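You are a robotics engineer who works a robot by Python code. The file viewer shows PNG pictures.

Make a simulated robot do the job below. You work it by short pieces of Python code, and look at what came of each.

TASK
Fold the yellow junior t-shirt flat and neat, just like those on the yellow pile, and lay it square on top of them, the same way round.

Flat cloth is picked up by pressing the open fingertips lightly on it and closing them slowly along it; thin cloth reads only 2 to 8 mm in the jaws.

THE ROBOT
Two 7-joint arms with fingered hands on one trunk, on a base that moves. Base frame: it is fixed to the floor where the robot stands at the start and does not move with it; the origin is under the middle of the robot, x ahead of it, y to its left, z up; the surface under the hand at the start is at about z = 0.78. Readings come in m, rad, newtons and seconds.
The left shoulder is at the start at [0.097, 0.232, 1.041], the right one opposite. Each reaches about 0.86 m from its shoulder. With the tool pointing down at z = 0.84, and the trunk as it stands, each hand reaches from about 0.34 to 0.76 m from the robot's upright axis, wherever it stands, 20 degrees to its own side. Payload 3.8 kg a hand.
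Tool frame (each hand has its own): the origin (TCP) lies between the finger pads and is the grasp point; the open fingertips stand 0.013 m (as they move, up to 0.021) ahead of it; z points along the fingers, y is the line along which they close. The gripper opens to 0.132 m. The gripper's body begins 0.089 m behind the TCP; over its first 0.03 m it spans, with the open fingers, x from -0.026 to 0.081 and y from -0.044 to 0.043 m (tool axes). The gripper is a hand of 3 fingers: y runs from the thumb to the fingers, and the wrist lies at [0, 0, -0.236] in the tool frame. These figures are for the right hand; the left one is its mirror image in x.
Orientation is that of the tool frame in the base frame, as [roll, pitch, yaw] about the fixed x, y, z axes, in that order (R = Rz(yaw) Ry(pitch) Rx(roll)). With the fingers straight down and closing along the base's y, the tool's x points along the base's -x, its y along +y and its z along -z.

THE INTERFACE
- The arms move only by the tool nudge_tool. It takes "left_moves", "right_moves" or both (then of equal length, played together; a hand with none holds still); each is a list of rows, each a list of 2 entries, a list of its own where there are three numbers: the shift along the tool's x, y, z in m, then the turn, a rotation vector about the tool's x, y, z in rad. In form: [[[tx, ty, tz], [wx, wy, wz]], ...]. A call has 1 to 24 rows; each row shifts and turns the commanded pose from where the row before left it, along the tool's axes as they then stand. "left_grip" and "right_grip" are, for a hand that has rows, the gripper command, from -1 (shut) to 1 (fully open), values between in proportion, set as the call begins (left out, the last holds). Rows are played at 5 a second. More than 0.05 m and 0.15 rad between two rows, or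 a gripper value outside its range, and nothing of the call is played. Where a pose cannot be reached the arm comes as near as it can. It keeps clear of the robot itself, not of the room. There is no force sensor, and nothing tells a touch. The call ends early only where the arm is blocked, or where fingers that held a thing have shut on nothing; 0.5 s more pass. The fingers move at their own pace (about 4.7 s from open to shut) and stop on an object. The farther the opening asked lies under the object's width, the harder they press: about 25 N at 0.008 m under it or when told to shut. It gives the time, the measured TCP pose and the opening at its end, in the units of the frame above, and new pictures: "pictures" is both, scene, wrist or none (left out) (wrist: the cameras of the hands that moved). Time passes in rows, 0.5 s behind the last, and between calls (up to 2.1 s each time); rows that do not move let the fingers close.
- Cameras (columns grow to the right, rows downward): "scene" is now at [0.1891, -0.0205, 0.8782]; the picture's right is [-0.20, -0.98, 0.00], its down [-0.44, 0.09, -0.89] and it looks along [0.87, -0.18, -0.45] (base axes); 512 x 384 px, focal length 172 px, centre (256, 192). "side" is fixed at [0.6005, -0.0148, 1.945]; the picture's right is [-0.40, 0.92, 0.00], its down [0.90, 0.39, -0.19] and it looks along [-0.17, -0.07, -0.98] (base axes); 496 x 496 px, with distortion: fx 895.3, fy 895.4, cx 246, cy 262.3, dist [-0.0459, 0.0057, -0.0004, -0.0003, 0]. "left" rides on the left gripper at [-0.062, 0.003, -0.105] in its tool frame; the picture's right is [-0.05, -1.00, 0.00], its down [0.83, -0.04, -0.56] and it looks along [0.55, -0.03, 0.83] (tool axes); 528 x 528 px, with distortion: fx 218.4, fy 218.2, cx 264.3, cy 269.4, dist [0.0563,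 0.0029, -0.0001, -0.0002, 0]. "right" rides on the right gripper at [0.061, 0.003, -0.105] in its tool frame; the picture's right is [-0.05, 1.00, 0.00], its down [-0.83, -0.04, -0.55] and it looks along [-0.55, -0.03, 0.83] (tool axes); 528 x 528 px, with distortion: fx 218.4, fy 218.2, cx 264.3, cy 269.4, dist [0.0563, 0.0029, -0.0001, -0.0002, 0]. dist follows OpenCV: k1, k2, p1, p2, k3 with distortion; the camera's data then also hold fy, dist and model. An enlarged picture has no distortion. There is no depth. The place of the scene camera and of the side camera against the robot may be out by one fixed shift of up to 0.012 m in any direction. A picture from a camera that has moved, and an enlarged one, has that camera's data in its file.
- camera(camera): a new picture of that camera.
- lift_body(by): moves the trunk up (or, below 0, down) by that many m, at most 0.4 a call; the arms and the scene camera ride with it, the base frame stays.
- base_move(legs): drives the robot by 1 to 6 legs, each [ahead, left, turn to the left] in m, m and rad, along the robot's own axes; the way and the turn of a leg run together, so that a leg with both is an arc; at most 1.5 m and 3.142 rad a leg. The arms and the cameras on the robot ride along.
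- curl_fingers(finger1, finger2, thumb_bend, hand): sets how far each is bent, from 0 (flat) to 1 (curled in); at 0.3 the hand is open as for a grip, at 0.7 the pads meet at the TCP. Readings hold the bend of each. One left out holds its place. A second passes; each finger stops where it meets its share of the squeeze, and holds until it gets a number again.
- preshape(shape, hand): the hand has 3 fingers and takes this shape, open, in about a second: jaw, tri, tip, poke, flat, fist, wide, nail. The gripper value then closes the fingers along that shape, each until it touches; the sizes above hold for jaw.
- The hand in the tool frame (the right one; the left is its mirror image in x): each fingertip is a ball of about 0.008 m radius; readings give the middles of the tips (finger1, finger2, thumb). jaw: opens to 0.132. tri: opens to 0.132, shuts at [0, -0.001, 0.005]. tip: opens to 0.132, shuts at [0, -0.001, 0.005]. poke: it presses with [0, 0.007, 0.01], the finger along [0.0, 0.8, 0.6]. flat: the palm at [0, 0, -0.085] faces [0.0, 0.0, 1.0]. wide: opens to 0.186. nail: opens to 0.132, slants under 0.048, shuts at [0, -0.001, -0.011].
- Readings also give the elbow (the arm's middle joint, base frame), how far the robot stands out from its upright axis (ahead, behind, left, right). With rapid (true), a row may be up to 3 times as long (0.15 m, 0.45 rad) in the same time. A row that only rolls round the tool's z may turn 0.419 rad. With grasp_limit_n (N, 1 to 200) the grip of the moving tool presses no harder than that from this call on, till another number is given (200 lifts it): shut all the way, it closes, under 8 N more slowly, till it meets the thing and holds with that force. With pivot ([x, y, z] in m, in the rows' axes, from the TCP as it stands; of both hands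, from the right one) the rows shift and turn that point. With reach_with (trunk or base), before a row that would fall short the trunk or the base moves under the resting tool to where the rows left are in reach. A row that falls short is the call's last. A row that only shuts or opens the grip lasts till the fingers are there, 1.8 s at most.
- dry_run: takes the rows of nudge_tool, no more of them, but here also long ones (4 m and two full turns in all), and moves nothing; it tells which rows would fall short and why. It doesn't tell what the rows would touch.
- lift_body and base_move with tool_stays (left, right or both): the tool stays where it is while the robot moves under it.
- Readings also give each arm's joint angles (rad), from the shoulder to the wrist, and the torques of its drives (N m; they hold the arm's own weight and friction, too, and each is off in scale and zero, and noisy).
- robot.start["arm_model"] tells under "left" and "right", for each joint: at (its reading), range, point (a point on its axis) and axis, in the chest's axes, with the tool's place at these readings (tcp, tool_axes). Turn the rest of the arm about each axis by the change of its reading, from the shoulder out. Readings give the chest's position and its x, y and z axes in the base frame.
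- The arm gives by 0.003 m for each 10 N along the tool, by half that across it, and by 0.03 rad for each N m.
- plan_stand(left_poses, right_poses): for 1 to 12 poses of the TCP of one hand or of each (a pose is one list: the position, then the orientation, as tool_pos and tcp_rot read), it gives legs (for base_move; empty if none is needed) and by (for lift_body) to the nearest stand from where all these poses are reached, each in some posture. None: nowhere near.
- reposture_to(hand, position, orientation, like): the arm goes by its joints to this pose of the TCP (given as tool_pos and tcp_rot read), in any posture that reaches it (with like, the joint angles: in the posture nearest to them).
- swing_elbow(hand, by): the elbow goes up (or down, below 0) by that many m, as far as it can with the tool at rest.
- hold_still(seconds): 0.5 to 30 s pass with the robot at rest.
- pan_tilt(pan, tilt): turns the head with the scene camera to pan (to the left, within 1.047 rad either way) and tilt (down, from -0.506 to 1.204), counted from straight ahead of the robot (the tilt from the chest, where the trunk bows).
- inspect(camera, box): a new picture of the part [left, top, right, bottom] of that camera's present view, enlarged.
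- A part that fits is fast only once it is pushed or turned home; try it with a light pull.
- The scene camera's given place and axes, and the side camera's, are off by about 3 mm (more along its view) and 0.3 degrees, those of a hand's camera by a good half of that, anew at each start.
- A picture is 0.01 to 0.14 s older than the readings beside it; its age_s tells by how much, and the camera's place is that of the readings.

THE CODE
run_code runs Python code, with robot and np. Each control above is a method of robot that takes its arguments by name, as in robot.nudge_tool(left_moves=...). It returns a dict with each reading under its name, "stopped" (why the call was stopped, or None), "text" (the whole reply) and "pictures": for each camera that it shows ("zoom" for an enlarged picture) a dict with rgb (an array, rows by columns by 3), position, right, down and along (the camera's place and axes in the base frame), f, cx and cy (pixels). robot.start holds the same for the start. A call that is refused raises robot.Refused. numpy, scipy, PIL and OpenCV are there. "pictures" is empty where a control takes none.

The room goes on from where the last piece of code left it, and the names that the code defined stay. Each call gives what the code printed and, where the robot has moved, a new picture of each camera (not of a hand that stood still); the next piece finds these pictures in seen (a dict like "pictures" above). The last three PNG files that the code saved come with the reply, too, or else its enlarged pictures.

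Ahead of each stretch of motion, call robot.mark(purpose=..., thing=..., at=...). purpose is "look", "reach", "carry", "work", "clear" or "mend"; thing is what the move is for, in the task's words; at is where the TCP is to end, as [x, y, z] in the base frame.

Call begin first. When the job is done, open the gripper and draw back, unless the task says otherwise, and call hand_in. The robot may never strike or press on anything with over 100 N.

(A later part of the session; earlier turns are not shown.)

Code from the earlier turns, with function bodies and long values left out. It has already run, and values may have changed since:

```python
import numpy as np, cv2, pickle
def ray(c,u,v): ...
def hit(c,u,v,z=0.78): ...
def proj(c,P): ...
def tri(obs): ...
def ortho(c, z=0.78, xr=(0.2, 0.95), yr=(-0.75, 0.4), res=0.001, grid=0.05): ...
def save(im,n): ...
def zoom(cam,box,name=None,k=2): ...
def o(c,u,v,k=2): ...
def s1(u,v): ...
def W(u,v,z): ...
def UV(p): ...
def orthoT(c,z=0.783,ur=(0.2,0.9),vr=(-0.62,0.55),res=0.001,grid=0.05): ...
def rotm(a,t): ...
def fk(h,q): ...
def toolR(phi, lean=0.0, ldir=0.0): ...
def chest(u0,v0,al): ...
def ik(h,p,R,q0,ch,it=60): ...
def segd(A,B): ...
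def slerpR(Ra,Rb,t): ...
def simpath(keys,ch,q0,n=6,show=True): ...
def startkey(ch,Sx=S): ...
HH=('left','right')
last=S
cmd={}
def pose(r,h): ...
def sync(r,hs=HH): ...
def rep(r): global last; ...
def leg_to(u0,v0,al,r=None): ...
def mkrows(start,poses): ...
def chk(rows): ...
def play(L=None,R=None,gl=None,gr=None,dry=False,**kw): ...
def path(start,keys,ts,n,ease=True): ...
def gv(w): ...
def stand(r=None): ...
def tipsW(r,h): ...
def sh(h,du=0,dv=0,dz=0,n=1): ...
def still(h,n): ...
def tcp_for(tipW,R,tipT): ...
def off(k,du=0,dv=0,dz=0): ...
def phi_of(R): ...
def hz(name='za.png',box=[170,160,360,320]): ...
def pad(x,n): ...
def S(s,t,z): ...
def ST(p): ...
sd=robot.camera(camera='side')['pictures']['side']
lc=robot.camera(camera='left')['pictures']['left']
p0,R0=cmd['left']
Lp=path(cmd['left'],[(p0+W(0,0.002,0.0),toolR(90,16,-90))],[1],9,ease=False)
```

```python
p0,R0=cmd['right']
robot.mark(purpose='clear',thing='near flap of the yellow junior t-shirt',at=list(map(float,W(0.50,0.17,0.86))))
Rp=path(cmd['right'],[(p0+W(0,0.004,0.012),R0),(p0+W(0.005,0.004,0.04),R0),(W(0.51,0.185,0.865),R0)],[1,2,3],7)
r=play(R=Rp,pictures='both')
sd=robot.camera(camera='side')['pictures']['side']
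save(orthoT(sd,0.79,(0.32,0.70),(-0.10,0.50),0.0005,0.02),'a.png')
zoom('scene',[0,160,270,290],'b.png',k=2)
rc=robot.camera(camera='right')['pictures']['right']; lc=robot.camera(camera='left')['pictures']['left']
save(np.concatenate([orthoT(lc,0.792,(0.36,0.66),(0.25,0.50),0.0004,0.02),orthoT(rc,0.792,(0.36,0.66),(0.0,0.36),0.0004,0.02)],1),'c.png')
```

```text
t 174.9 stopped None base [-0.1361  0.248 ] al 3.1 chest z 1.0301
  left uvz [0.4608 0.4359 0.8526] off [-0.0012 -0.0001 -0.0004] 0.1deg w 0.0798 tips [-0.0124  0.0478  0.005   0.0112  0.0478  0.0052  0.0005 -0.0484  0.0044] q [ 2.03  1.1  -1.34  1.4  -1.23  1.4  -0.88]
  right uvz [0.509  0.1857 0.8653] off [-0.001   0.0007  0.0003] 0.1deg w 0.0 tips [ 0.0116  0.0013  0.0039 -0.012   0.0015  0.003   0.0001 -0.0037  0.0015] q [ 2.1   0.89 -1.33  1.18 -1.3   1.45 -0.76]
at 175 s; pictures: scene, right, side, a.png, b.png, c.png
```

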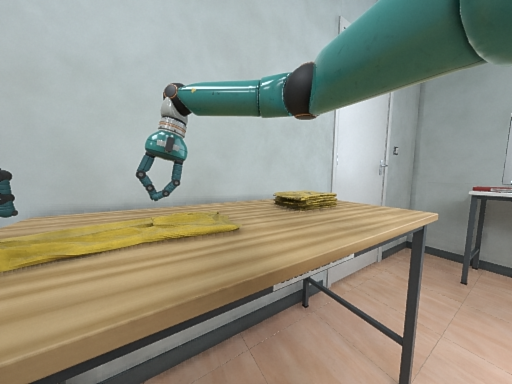

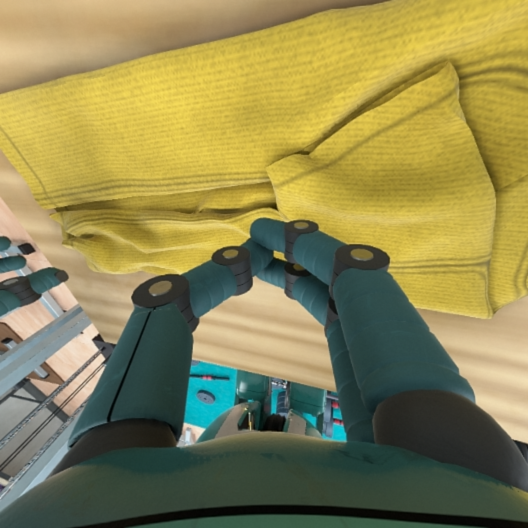

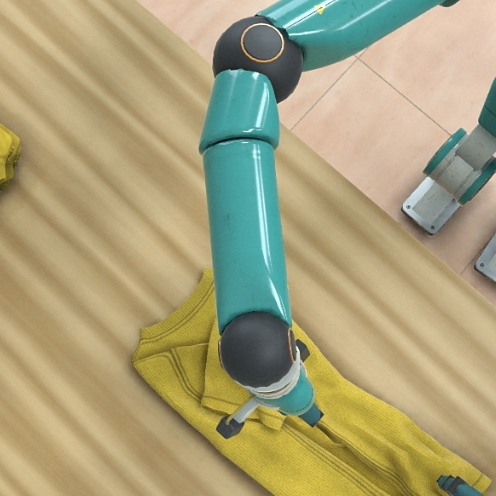

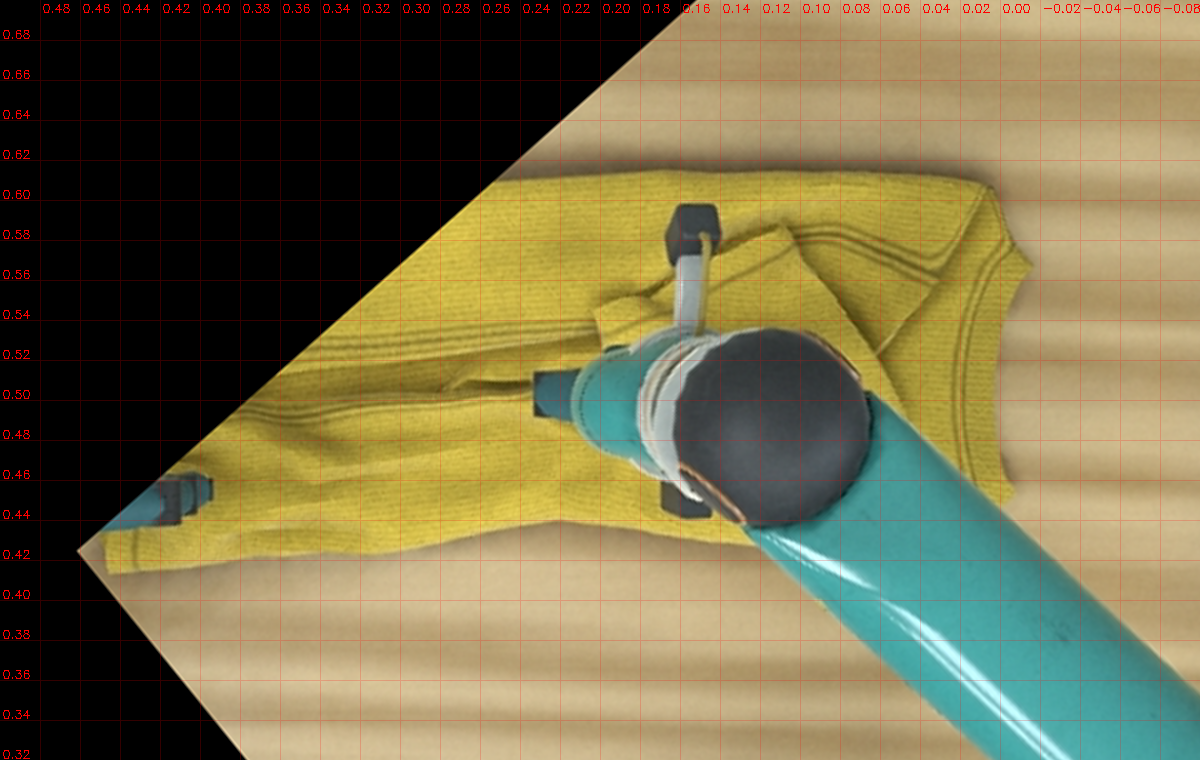

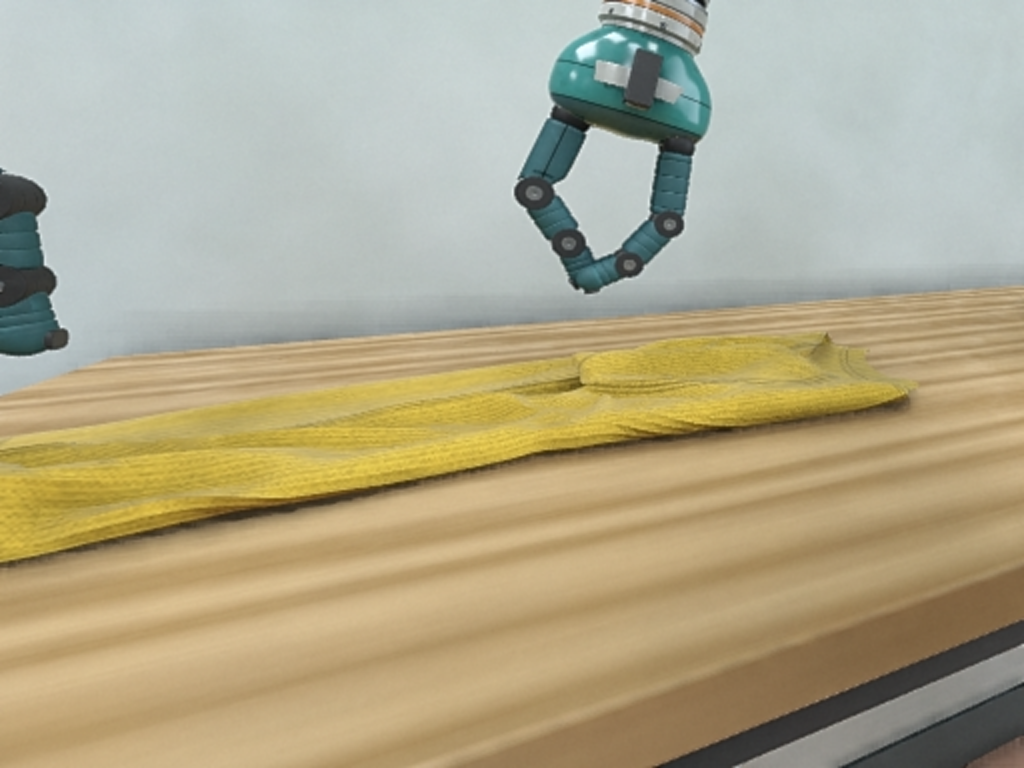

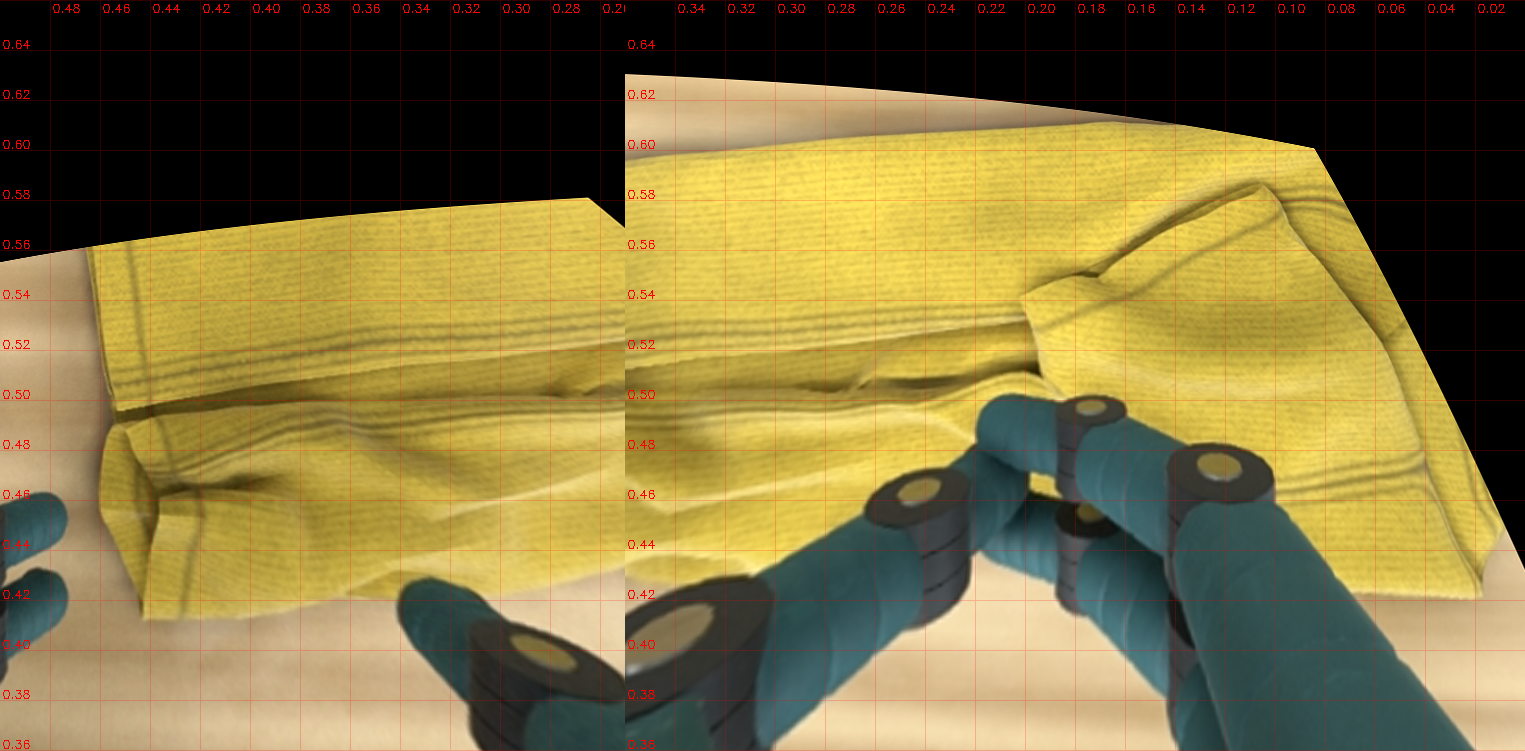

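```python
qn={h:np.array(last[h+'_joint angles']) for h in HH}
qn['right']=qn['right'].copy(); qn['right'][6]+=np.pi
def ev(keys,u0,v0,al,show=True):
    print('stand',u0,v0,al); return simpath(keys,chest(u0,v0,al),qn,n=2,show=show)
strk=[((W(0.565,0.325,0.795),toolR(90,4,180)),(W(0.465,0.325,0.795),toolR(90,6,0))),((W(0.565,0.325,0.795),toolR(90,4,180)),(W(0.44,0.325,0.795),toolR(90,6,0)))]
pin=[((W(0.59,0.035,0.795),toolR(90)),(W(0.445,0.04,0.795),toolR(90))),((W(0.63,-0.05,0.90),toolR(90)),(W(0.485,-0.05,0.90),toolR(90)))]
for st in [(-0.02,0.20,-20),(-0.02,0.18,-12),(-0.02,0.22,-15)]:
    ev(strk+pin,*st)
dr=[((W(0.672,-0.76,0.87),toolR(90)),(W(0.522,-0.76,0.87),toolR(90))),((W(0.672,-0.65,0.95),toolR(90)),(W(0.522,-0.65,0.95),toolR(90))),((W(0.672,-0.55,0.97),toolR(90)),(W(0.522,-0.55,0.97),toolR(90)))]
for st in [(-0.01,-0.56,-20),(-0.01,-0.54,-30),(-0.01,-0.50,-35)]:
    ev(dr,*st)
```

```text
stand -0.02 0.2 -20
0 err 0.000 d 0.10 L [ 1.95  1.5  -1.48  1.79 -1.37  1.41 -0.51] R [ 2.35 -0.13 -1.48  0.89 -1.45  1.4   2.73] elb [0.42 0.57 1.08] [0.29 0.07 1.06]
1 err 0.000 d 0.11 L [ 1.96  1.5  -1.48  1.79 -1.37  1.41 -0.51] R [ 2.39 -0.08 -1.53  1.05 -1.39  1.35  2.84] elb [0.42 0.57 1.08] [0.29 0.06 1.08]
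2 err 0.000 d 0.13 L [ 2.14  0.65 -1.51  1.08 -1.4   1.46 -0.34] R [ 2.28  0.71 -1.66  1.66 -1.35  1.29  2.61] elb [0.46 0.3  1.06] [ 0.27 -0.19  1.11]
3 err 0.027 d 0.10 L [ 2.33  0.18 -1.53  0.14 -1.31  1.67 -0.76] R [ 2.39  0.86 -1.61  1.45 -1.2   1.5   2.28] elb [0.38 0.17 1.09] [ 0.24 -0.22  1.15]
stand -0.02 0.18 -12
0 err 0.000 d 0.10 L [ 2.01  1.31 -1.49  1.66 -1.37  1.44 -0.58] R [ 2.32  0.   -1.5   1.02 -1.46  1.4   2.86] elb [0.4  0.56 1.08] [0.33 0.05 1.07]
1 err 0.000 d 0.11 L [ 2.02  1.31 -1.51  1.66 -1.36  1.43 -0.58] R [ 2.39  0.04 -1.59  1.15 -1.37  1.32  2.95] elb [0.4  0.56 1.08] [0.33 0.05 1.09]
2 err 0.000 d 0.12 L [ 2.18  0.45 -1.53  0.88 -1.37  1.46 -0.47] R [ 2.32  0.85 -1.74  1.8  -1.33  1.23  2.73] elb [0.43 0.29 1.06] [ 0.3  -0.21  1.12]
3 err 0.046 d 0.10 L [ 2.36  0.15 -1.5   0.31 -1.3   1.63 -0.7 ] R [ 2.41  1.04 -1.65  1.63 -1.2   1.47  2.4 ] elb [0.38 0.19 1.09] [ 0.26 -0.25  1.16]
stand -0.02 0.22 -15
0 err 0.000 d 0.10 L [ 2.01  1.3  -1.49  1.68 -1.37  1.43 -0.5 ] R [ 2.31  0.07 -1.5   1.13 -1.47  1.39  2.86] elb [0.42 0.57 1.08] [0.32 0.05 1.07]
1 err 0.000 d 0.11 L [ 2.03  1.3  -1.51  1.68 -1.36  1.42 -0.5 ] R [ 2.38  0.11 -1.58  1.26 -1.39  1.31  2.94] elb [0.42 0.57 1.08] [0.32 0.05 1.09]
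2 err 0.000 d 0.12 L [ 2.18  0.39 -1.53  0.76 -1.37  1.48 -0.48] R [ 2.28  0.88 -1.7   1.78 -1.36  1.27  2.63] elb [0.43 0.28 1.05] [ 0.28 -0.2   1.11]
3 err 0.057 d 0.10 L [ 2.35  0.16 -1.5   0.3  -1.31  1.61 -0.66] R [ 2.37  1.04 -1.63  1.56 -1.22  1.49  2.3 ] elb [0.38 0.21 1.09] [ 0.24 -0.23  1.15]
stand -0.01 -0.56 -20
0 err 0.020 d 0.10 L [ 2.26  0.38 -1.52  0.4  -1.34  1.6  -0.72] R [ 2.27  0.68 -1.47  1.31 -1.33  1.54  2.34] elb [ 0.43 -0.54  1.08] [ 0.29 -0.95  1.11]
1 err 0.000 d 0.10 L [ 2.37  0.72 -1.58  0.73 -1.24  1.71 -0.7 ] R [ 2.51  0.43 -1.53  1.06 -1.14  1.61  2.39] elb [ 0.46 -0.44  1.14] [ 0.3  -0.85  1.16]
2 err 0.000 d 0.11 L [ 2.42  1.04 -1.65  1.05 -1.2   1.69 -0.71] R [ 2.61  0.1  -1.54  0.67 -1.06  1.68  2.34] elb [ 0.46 -0.34  1.16] [ 0.29 -0.74  1.16]
stand -0.01 -0.54 -30
0 err 0.000 d 0.11 L [ 2.22  0.6  -1.53  0.53 -1.34  1.62 -0.64] R [ 2.31  0.42 -1.46  1.03 -1.33  1.57  2.14] elb [ 0.47 -0.54  1.08] [ 0.26 -0.9   1.1 ]
1 err 0.000 d 0.12 L [ 2.36  1.03 -1.6   1.03 -1.24  1.68 -0.55] R [ 2.53  0.16 -1.48  0.74 -1.16  1.67  2.17] elb [ 0.5  -0.41  1.14] [ 0.26 -0.79  1.15]
2 err 0.011 d 0.12 L [ 2.41  1.31 -1.64  1.26 -1.23  1.7  -0.59] R [ 2.66 -0.29 -1.48  0.05 -1.11  1.8   1.99] elb [ 0.48 -0.32  1.16] [ 0.24 -0.65  1.12]
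stand -0.01 -0.5 -35
0 err 0.000 d 0.11 L [ 2.21  0.61 -1.53  0.45 -1.34  1.63 -0.64] R [ 2.31  0.32 -1.45  0.84 -1.34  1.59  1.97] elb [ 0.47 -0.54  1.08] [ 0.24 -0.85  1.09]
1 err 0.000 d 0.12 L [ 2.35  1.07 -1.6   1.03 -1.25  1.68 -0.5 ] R [ 2.53  0.07 -1.47  0.58 -1.19  1.7   2.01] elb [ 0.51 -0.4   1.14] [ 0.25 -0.75  1.14]
2 err 0.015 d 0.13 L [ 2.41  1.36 -1.64  1.29 -1.24  1.71 -0.53] R [ 2.67 -0.3  -1.46  0.05 -1.13  1.8   1.92] elb [ 0.5  -0.31  1.16] [ 0.23 -0.63  1.12]
at 175 s; pictures: none, as the robot has not moved
```

```python
RHl=toolR(95,2,180); RSr=toolR(95,2,0)
strk=[((W(0.555,0.32,0.795),RHl),(W(0.45,0.32,0.795),RSr)),((W(0.555,0.32,0.795),RHl),(W(0.425,0.318,0.795),RSr))]
for st in [(-0.04,0.25,-15),(-0.05,0.25,-12),(-0.04,0.25,-20)]:
    ev(strk,*st)
```

```text
stand -0.04 0.25 -15
0 err 0.000 d 0.11 L [ 2.04  1.2  -1.51  1.63 -1.4   1.42 -0.36] R [ 2.28  0.16 -1.5   1.16 -1.41  1.41  2.7 ] elb [0.41 0.57 1.08] [0.31 0.05 1.07]
1 err 0.000 d 0.12 L [ 2.06  1.2  -1.52  1.63 -1.39  1.41 -0.36] R [ 2.35  0.2  -1.59  1.3  -1.33  1.33  2.78] elb [0.41 0.57 1.08] [0.31 0.05 1.09]
stand -0.05 0.25 -12
0 err 0.000 d 0.10 L [ 2.06  1.1  -1.51  1.52 -1.39  1.43 -0.41] R [ 2.27  0.22 -1.51  1.19 -1.42  1.41  2.71] elb [0.4  0.57 1.07] [0.31 0.05 1.07]
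1 err 0.000 d 0.11 L [ 2.08  1.1  -1.54  1.52 -1.38  1.42 -0.42] R [ 2.34  0.26 -1.6   1.32 -1.34  1.33  2.8 ] elb [0.4  0.56 1.08] [0.31 0.04 1.09]
stand -0.04 0.25 -20
0 err 0.000 d 0.11 L [ 2.01  1.35 -1.5   1.73 -1.4   1.41 -0.33] R [ 2.31  0.03 -1.48  1.02 -1.41  1.43  2.61] elb [0.42 0.58 1.08] [0.29 0.07 1.06]
1 err 0.000 d 0.12 L [ 2.01  1.35 -1.51  1.73 -1.4   1.4  -0.33] R [ 2.36  0.08 -1.55  1.18 -1.34  1.36  2.7 ] elb [0.42 0.58 1.08] [0.29 0.05 1.08]
at 175 s; pictures: none, as the robot has not moved
```

```python
robot.mark(purpose='reach',thing='hem half of the yellow junior t-shirt',at=list(map(float,W(0.45,0.32,0.795))))
r=robot.base_move(legs=[leg_to(-0.04,0.25,-20)],tool_stays='both'); sync(r); rep(r)
aL=W(0.555,0.32,0.835); aR=W(0.45,0.32,0.835)
KL=[(W(0.52,0.43,0.865),toolR(92,8,-90)),(W(0.565,0.39,0.865),toolR(94,3,180)),(W(0.565,0.34,0.855),RHl),(aL,RHl)]
KR=[(W(0.47,0.19,0.865),toolR(212,7,90)),(W(0.44,0.21,0.865),toolR(155,3,45)),(W(0.44,0.27,0.855),toolR(110,2,0)),(aR,RSr)]
Lp=path(cmd['left'],KL,[1,2,2.9,3.6],24); Rp=path(cmd['right'],KR,[1,2,2.9,3.6],24,ease=False)
r=play(L=Lp,R=Rp,dry=True)
print([round(float(np.linalg.norm(a[0]-b[0])),3) for a,b in zip(Lp,Rp)])
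```

```text
t 179.0 stopped None base [-0.0328  0.2499] al -19.7 chest z 1.0263
  left uvz [0.4631 0.4387 0.8527] off [0. 0. 0.] 0.0deg w 0.0798 tips [-0.0124  0.0478  0.005   0.0112  0.0478  0.0052  0.0005 -0.0484  0.0044] q [ 1.87  2.05 -1.35  2.18 -1.14  1.18 -0.7 ]
  right uvz [0.5126 0.189  0.8649] off [0. 0. 0.] 0.0deg w 0.0 tips [ 0.0119  0.0039  0.0051 -0.0121  0.0036  0.0051 -0.0004 -0.0051  0.0015] q [ 2.23  0.44 -1.34  1.13 -1.28  1.44 -0.75]
[(np.float64(0.012650545939375937), np.float64(0.029633445509766508)), (np.float64(0.012544286636486827), np.float64(0.15405286201022217))]
every row is in reach
left fingertips at the last pose, as now bent (base frame): [[0.65, 0.174, 0.83], [0.626, 0.179, 0.831], [0.616, 0.082, 0.831]]
right fingertips at the last pose, as now bent (base frame): [[0.517, 0.17, 0.83], [0.54, 0.164, 0.83], [0.526, 0.158, 0.834]]
[0.254, 0.253, 0.252, 0.251, 0.25, 0.248, 0.246, 0.244, 0.241, 0.238, 0.234, 0.228, 0.22, 0.209, 0.195, 0.18, 0.165, 0.152, 0.142, 0.133, 0.124, 0.117, 0.11, 0.105]
at 179 s; pictures: scene, right, side
```

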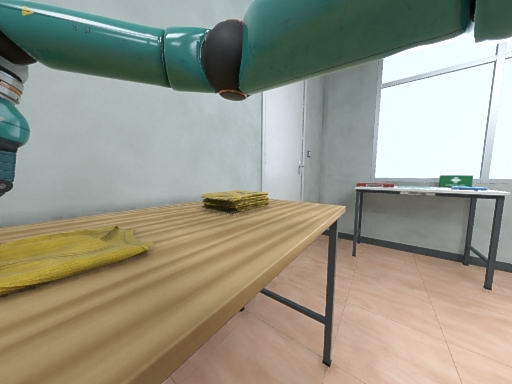

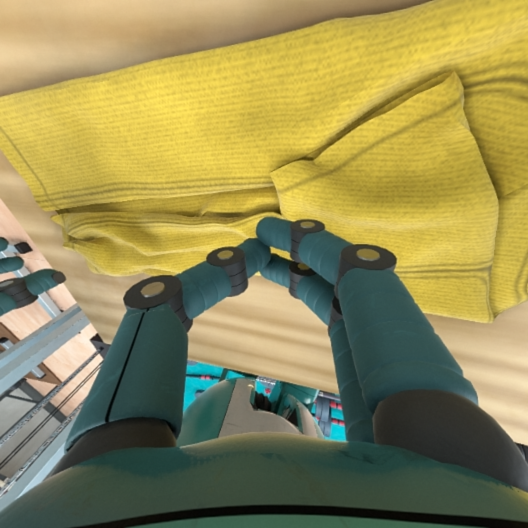

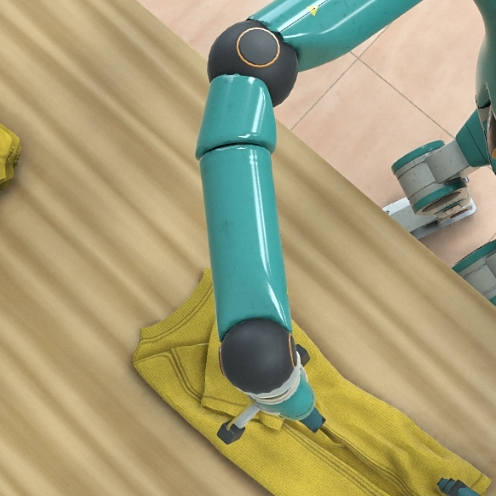

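```python
ts=[1.12,2.22,3.1,3.6]
Lp=path(cmd['left'],KL,ts,24); Rp=path(cmd['right'],KR,ts,24,ease=False)
r=play(L=Lp,R=Rp,gl=gv(0.112),gr=gv(0.112),pictures='both')
rc=robot.camera(camera='right')['pictures']['right']; lc=robot.camera(camera='left')['pictures']['left']
ims=[]
for c in (lc,rc):
    im=orthoT(c,0.792,(0.38,0.64),(0.16,0.50),0.0004,0.02)
    for h in HH:
        for t in tipsW(r,h):
            q=UV(t); cv2.circle(im,(int((0.50-q[1])/0.0004),int((0.64-q[0])/0.0004)),20,(0,0,255),1)
    ims.append(im)
save(np.concatenate(ims,0),'c.png')
```

```text
t 184.4 stopped None base [-0.0328  0.2499] al -19.7 chest z 1.0271
  left uvz [0.5546 0.32   0.8346] off [-0.0004  0.     -0.0004] 0.2deg w 0.1123 tips [-0.0118  0.0646  0.0047  0.012   0.064   0.0058  0.0003 -0.065   0.0044] q [ 1.97  1.36 -1.32  1.74 -1.4   1.55 -0.31]
  right uvz [0.4499 0.3199 0.8346] off [-0.0001 -0.0001 -0.0004] 0.3deg w 0.1112 tips [ 0.0113  0.0633  0.0049 -0.0116  0.0636  0.0053  0.0002 -0.0658  0.0042] q [ 2.52  0.06 -1.69  1.05 -1.09  1.32  2.57]
at 184 s; pictures: scene, right, left, side, c.png
```

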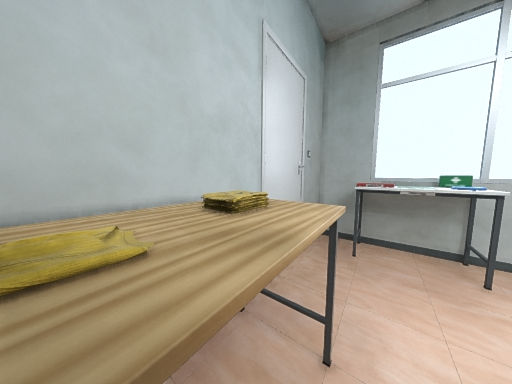

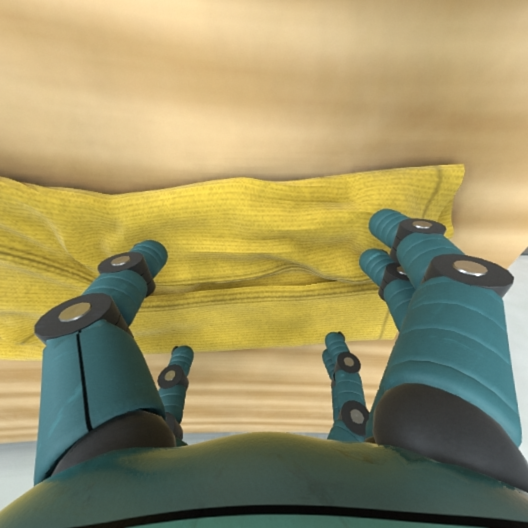

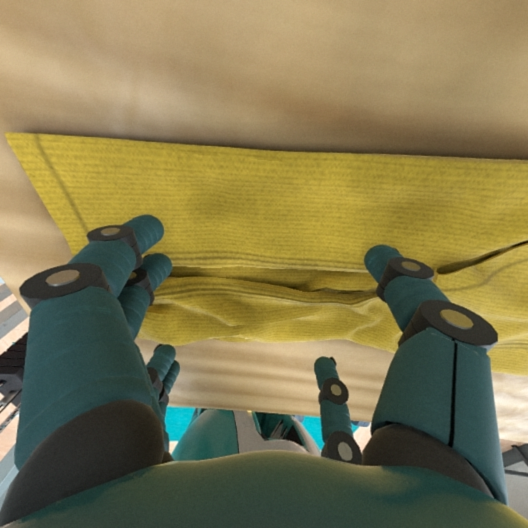

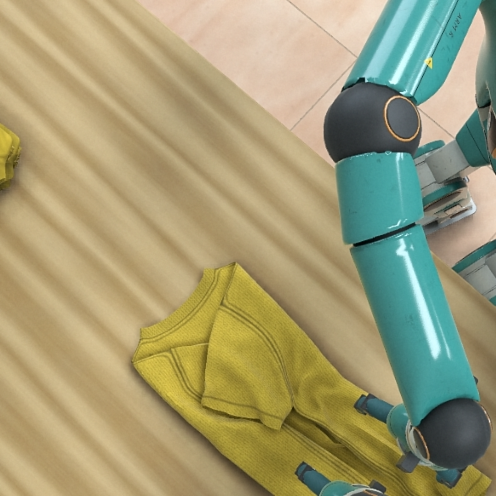

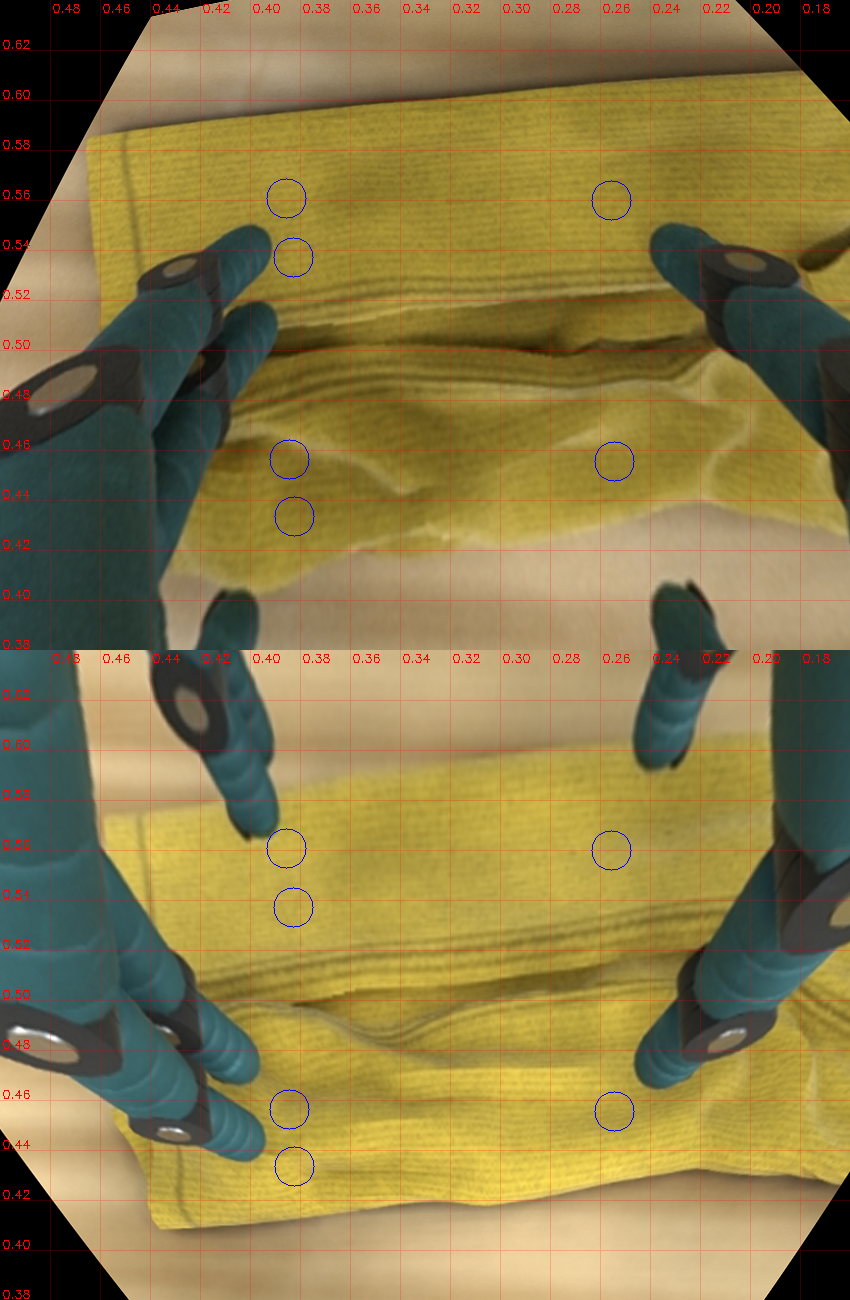

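```python
Lp=path(cmd['left'],[(W(0.555,0.312,0.812),RHl),(W(0.555,0.311,0.7935),RHl)],[1,2],7)
Rp=path(cmd['right'],[(W(0.451,0.312,0.815),RSr),(W(0.451,0.311,0.7925),RSr)],[1,2],7)
r=play(L=Lp,R=Rp,gl=gv(0.13),gr=gv(0.13),pictures='both')
```

```text
t 186.0 stopped None base [-0.0329  0.25  ] al -19.7 chest z 1.0273
  left uvz [0.5553 0.3108 0.7975] off [ 0.0003 -0.0002  0.004 ] 0.5deg w 0.1305 tips [-0.0123  0.074   0.005   0.0122  0.074   0.0047  0.     -0.0757  0.0046] q [ 1.9   1.32 -1.34  1.74 -1.45  1.48 -0.3 ]
  right uvz [0.4507 0.3114 0.7945] off [-0.0003  0.0004  0.002 ] 0.3deg w 0.1291 tips [ 0.012   0.0732  0.0049 -0.0124  0.0726  0.0051  0.0002 -0.0743  0.0042] q [ 2.46  0.06 -1.73  1.09 -1.13  1.25  2.58]
at 186 s; pictures: scene, right, left, side
```

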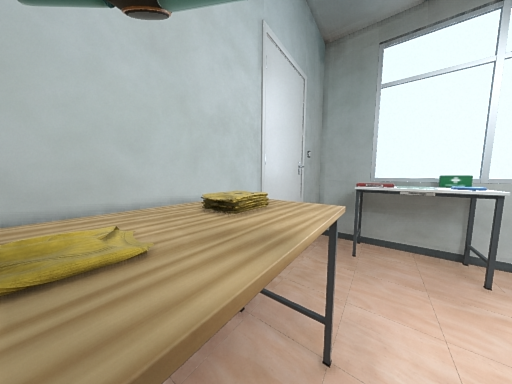

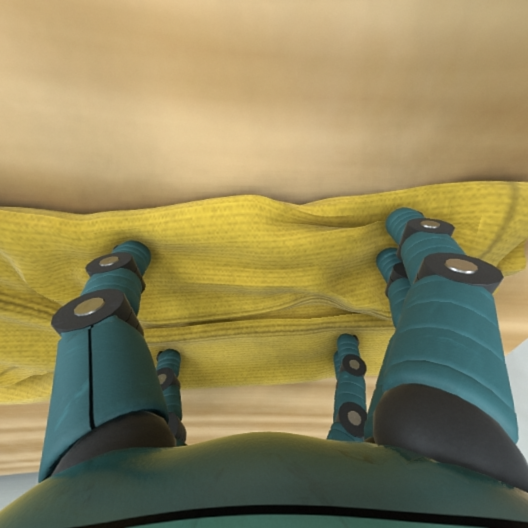

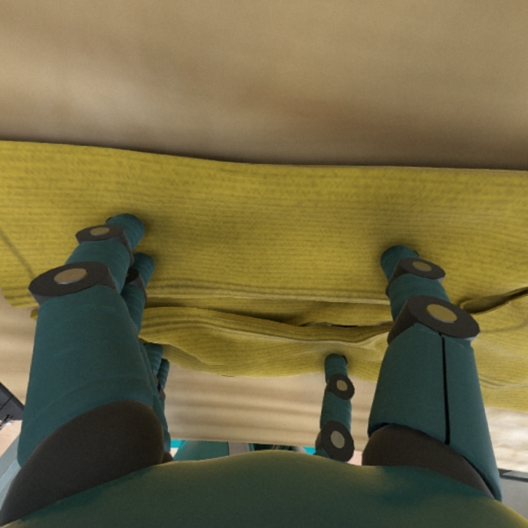

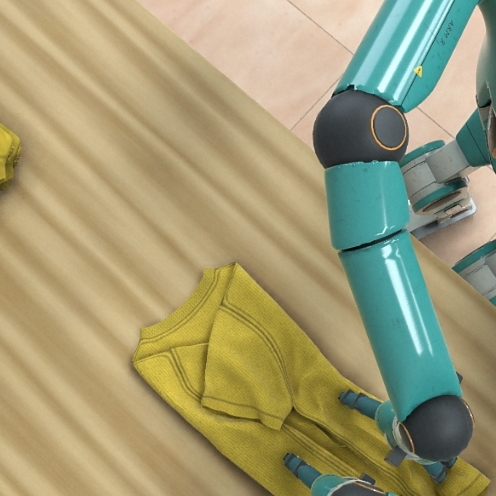

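```python
robot.mark(purpose='work',thing='spread the near side of the yellow junior t-shirt flat',at=list(map(float,W(0.427,0.309,0.793))))
Rp=path(cmd['right'],[(W(0.427,0.309,0.7928),toolR(94,2,0))],[1],6)
r=play(R=Rp,pictures='both')
rc=robot.camera(camera='right')['pictures']['right']; lc=robot.camera(camera='left')['pictures']['left']
save(np.concatenate([orthoT(c,0.792,(0.38,0.64),(0.16,0.50),0.0004,0.02) for c in (lc,rc)],0),'c.png')
sd=robot.camera(camera='side')['pictures']['side']
save(orthoT(sd,0.79,(0.32,0.70),(-0.10,0.50),0.0005,0.02),'a.png')
```

```text
t 187.9 stopped None base [-0.0328  0.2499] al -19.7 chest z 1.0271
  left uvz [0.5553 0.3109 0.7973] off [ 0.0003 -0.0001  0.0038] 0.4deg w 0.1294 tips [-0.012   0.0736  0.0045  0.0119  0.0734  0.0054  0.     -0.0757  0.0046] q [ 1.9   1.32 -1.33  1.74 -1.45  1.48 -0.3 ]
  right uvz [0.4276 0.3092 0.7937] off [0.0006 0.0002 0.0009] 0.5deg w 0.1291 tips [ 0.012   0.0732  0.0049 -0.0121  0.0726  0.0069  0.0002 -0.0743  0.0042] q [ 2.49  0.1  -1.74  1.23 -1.14  1.21  2.69]
at 188 s; pictures: scene, right, side, c.png, a.png
```

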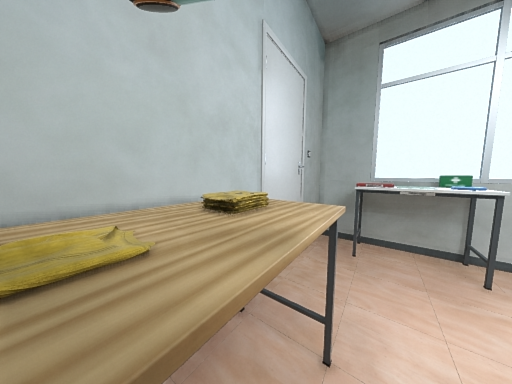

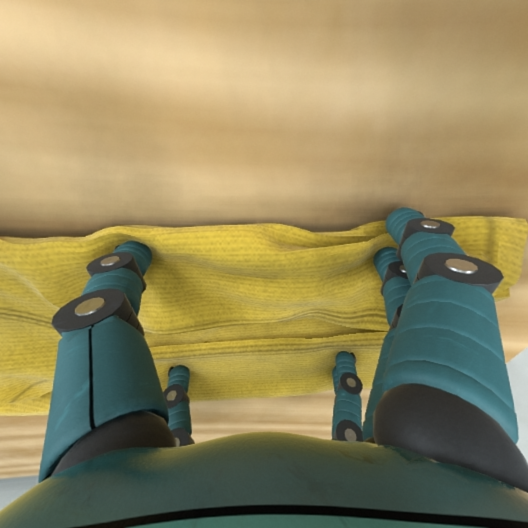

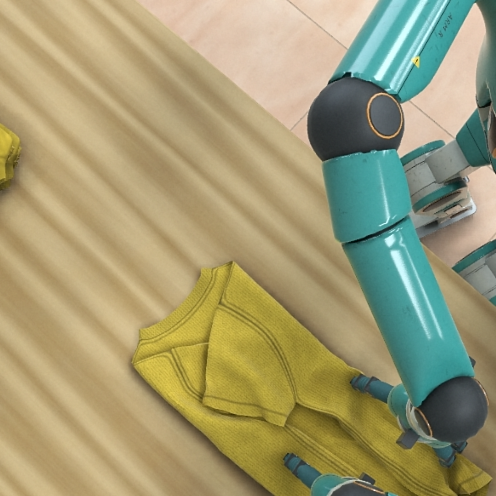

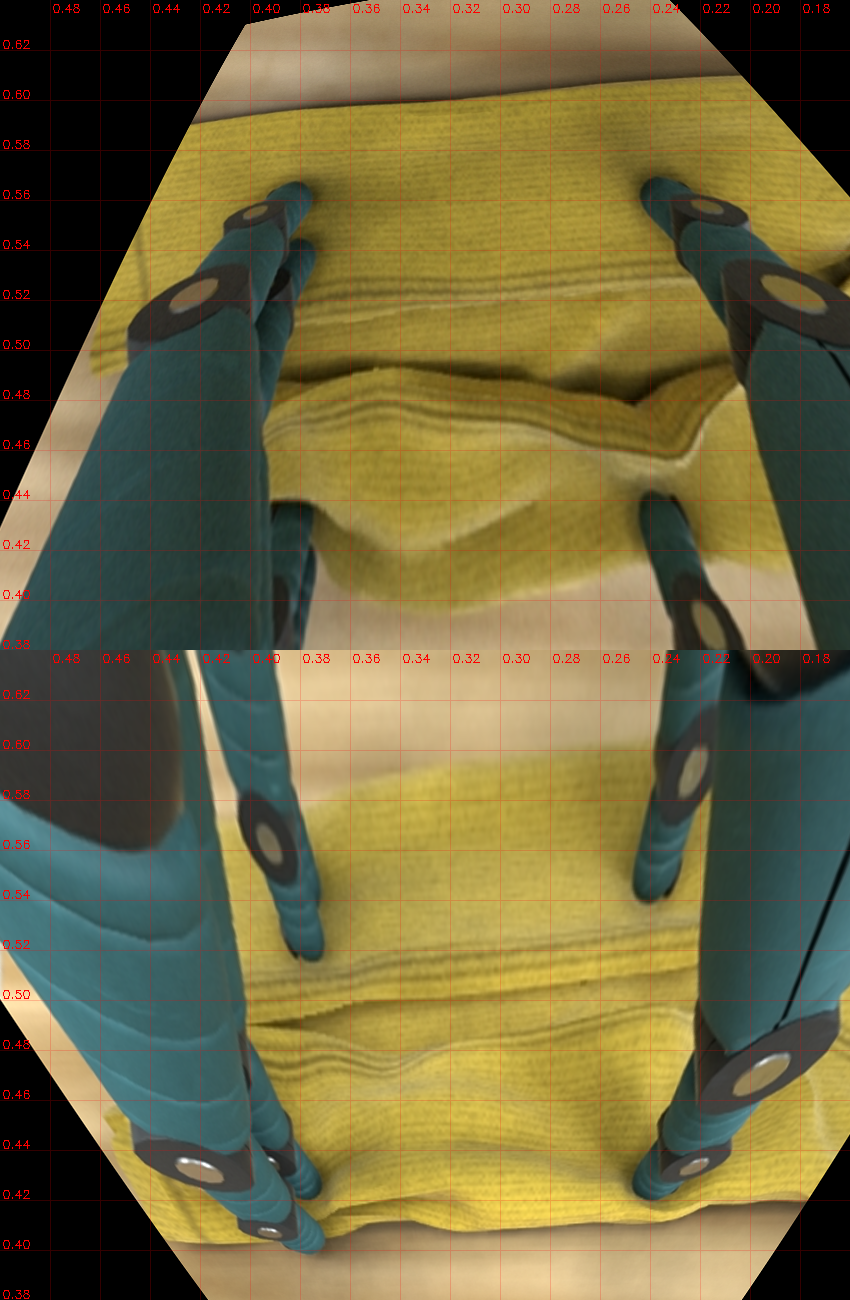

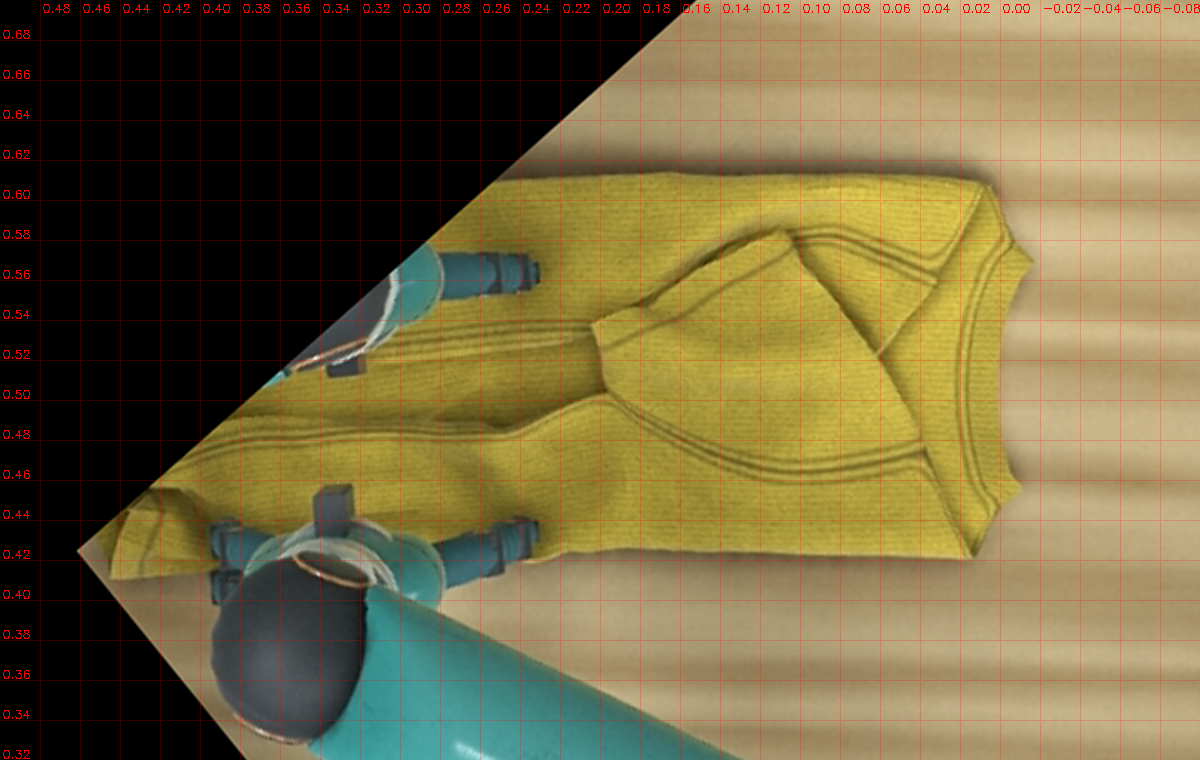

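```python
robot.mark(purpose='clear',thing='near flap of the yellow junior t-shirt',at=list(map(float,W(0.425,0.30,0.84))))
Rp=path(cmd['right'],[(W(0.427,0.309,0.81),toolR(94,2,0)),(W(0.425,0.30,0.842),toolR(94,2,0))],[1,2],4)
r=play(R=Rp,pictures='both')
rc=robot.camera(camera='right')['pictures']['right']; lc=robot.camera(camera='left')['pictures']['left']
save(np.concatenate([orthoT(c,0.792,(0.38,0.64),(0.16,0.50),0.0004,0.02) for c in (lc,rc)],0),'c.png')
sd=robot.camera(camera='side')['pictures']['side']
save(orthoT(sd,0.79,(0.32,0.70),(-0.10,0.50),0.0005,0.02),'a.png')
zoom('left',[100,250,440,420],'b.png',k=2)
```

```text
t 189.4 stopped None base [-0.0328  0.2499] al -19.7 chest z 1.0271
  left uvz [0.5553 0.3104 0.7975] off [ 0.0003 -0.0006  0.004 ] 0.4deg w 0.1302 tips [-0.012   0.0736  0.0045  0.0124  0.0719  0.006  -0.0007 -0.0739  0.0038] q [ 1.91  1.32 -1.34  1.74 -1.45  1.48 -0.29]
  right uvz [0.4243 0.2996 0.8421] off [-0.0007 -0.0004  0.0001] 0.3deg w 0.1308 tips [ 0.012   0.0732  0.0049 -0.0124  0.0729  0.0056  0.0007 -0.0733  0.0046] q [ 2.56  0.18 -1.69  1.27 -1.1   1.27  2.68]
at 189 s; pictures: scene, right, side, c.png, a.png, b.png
```

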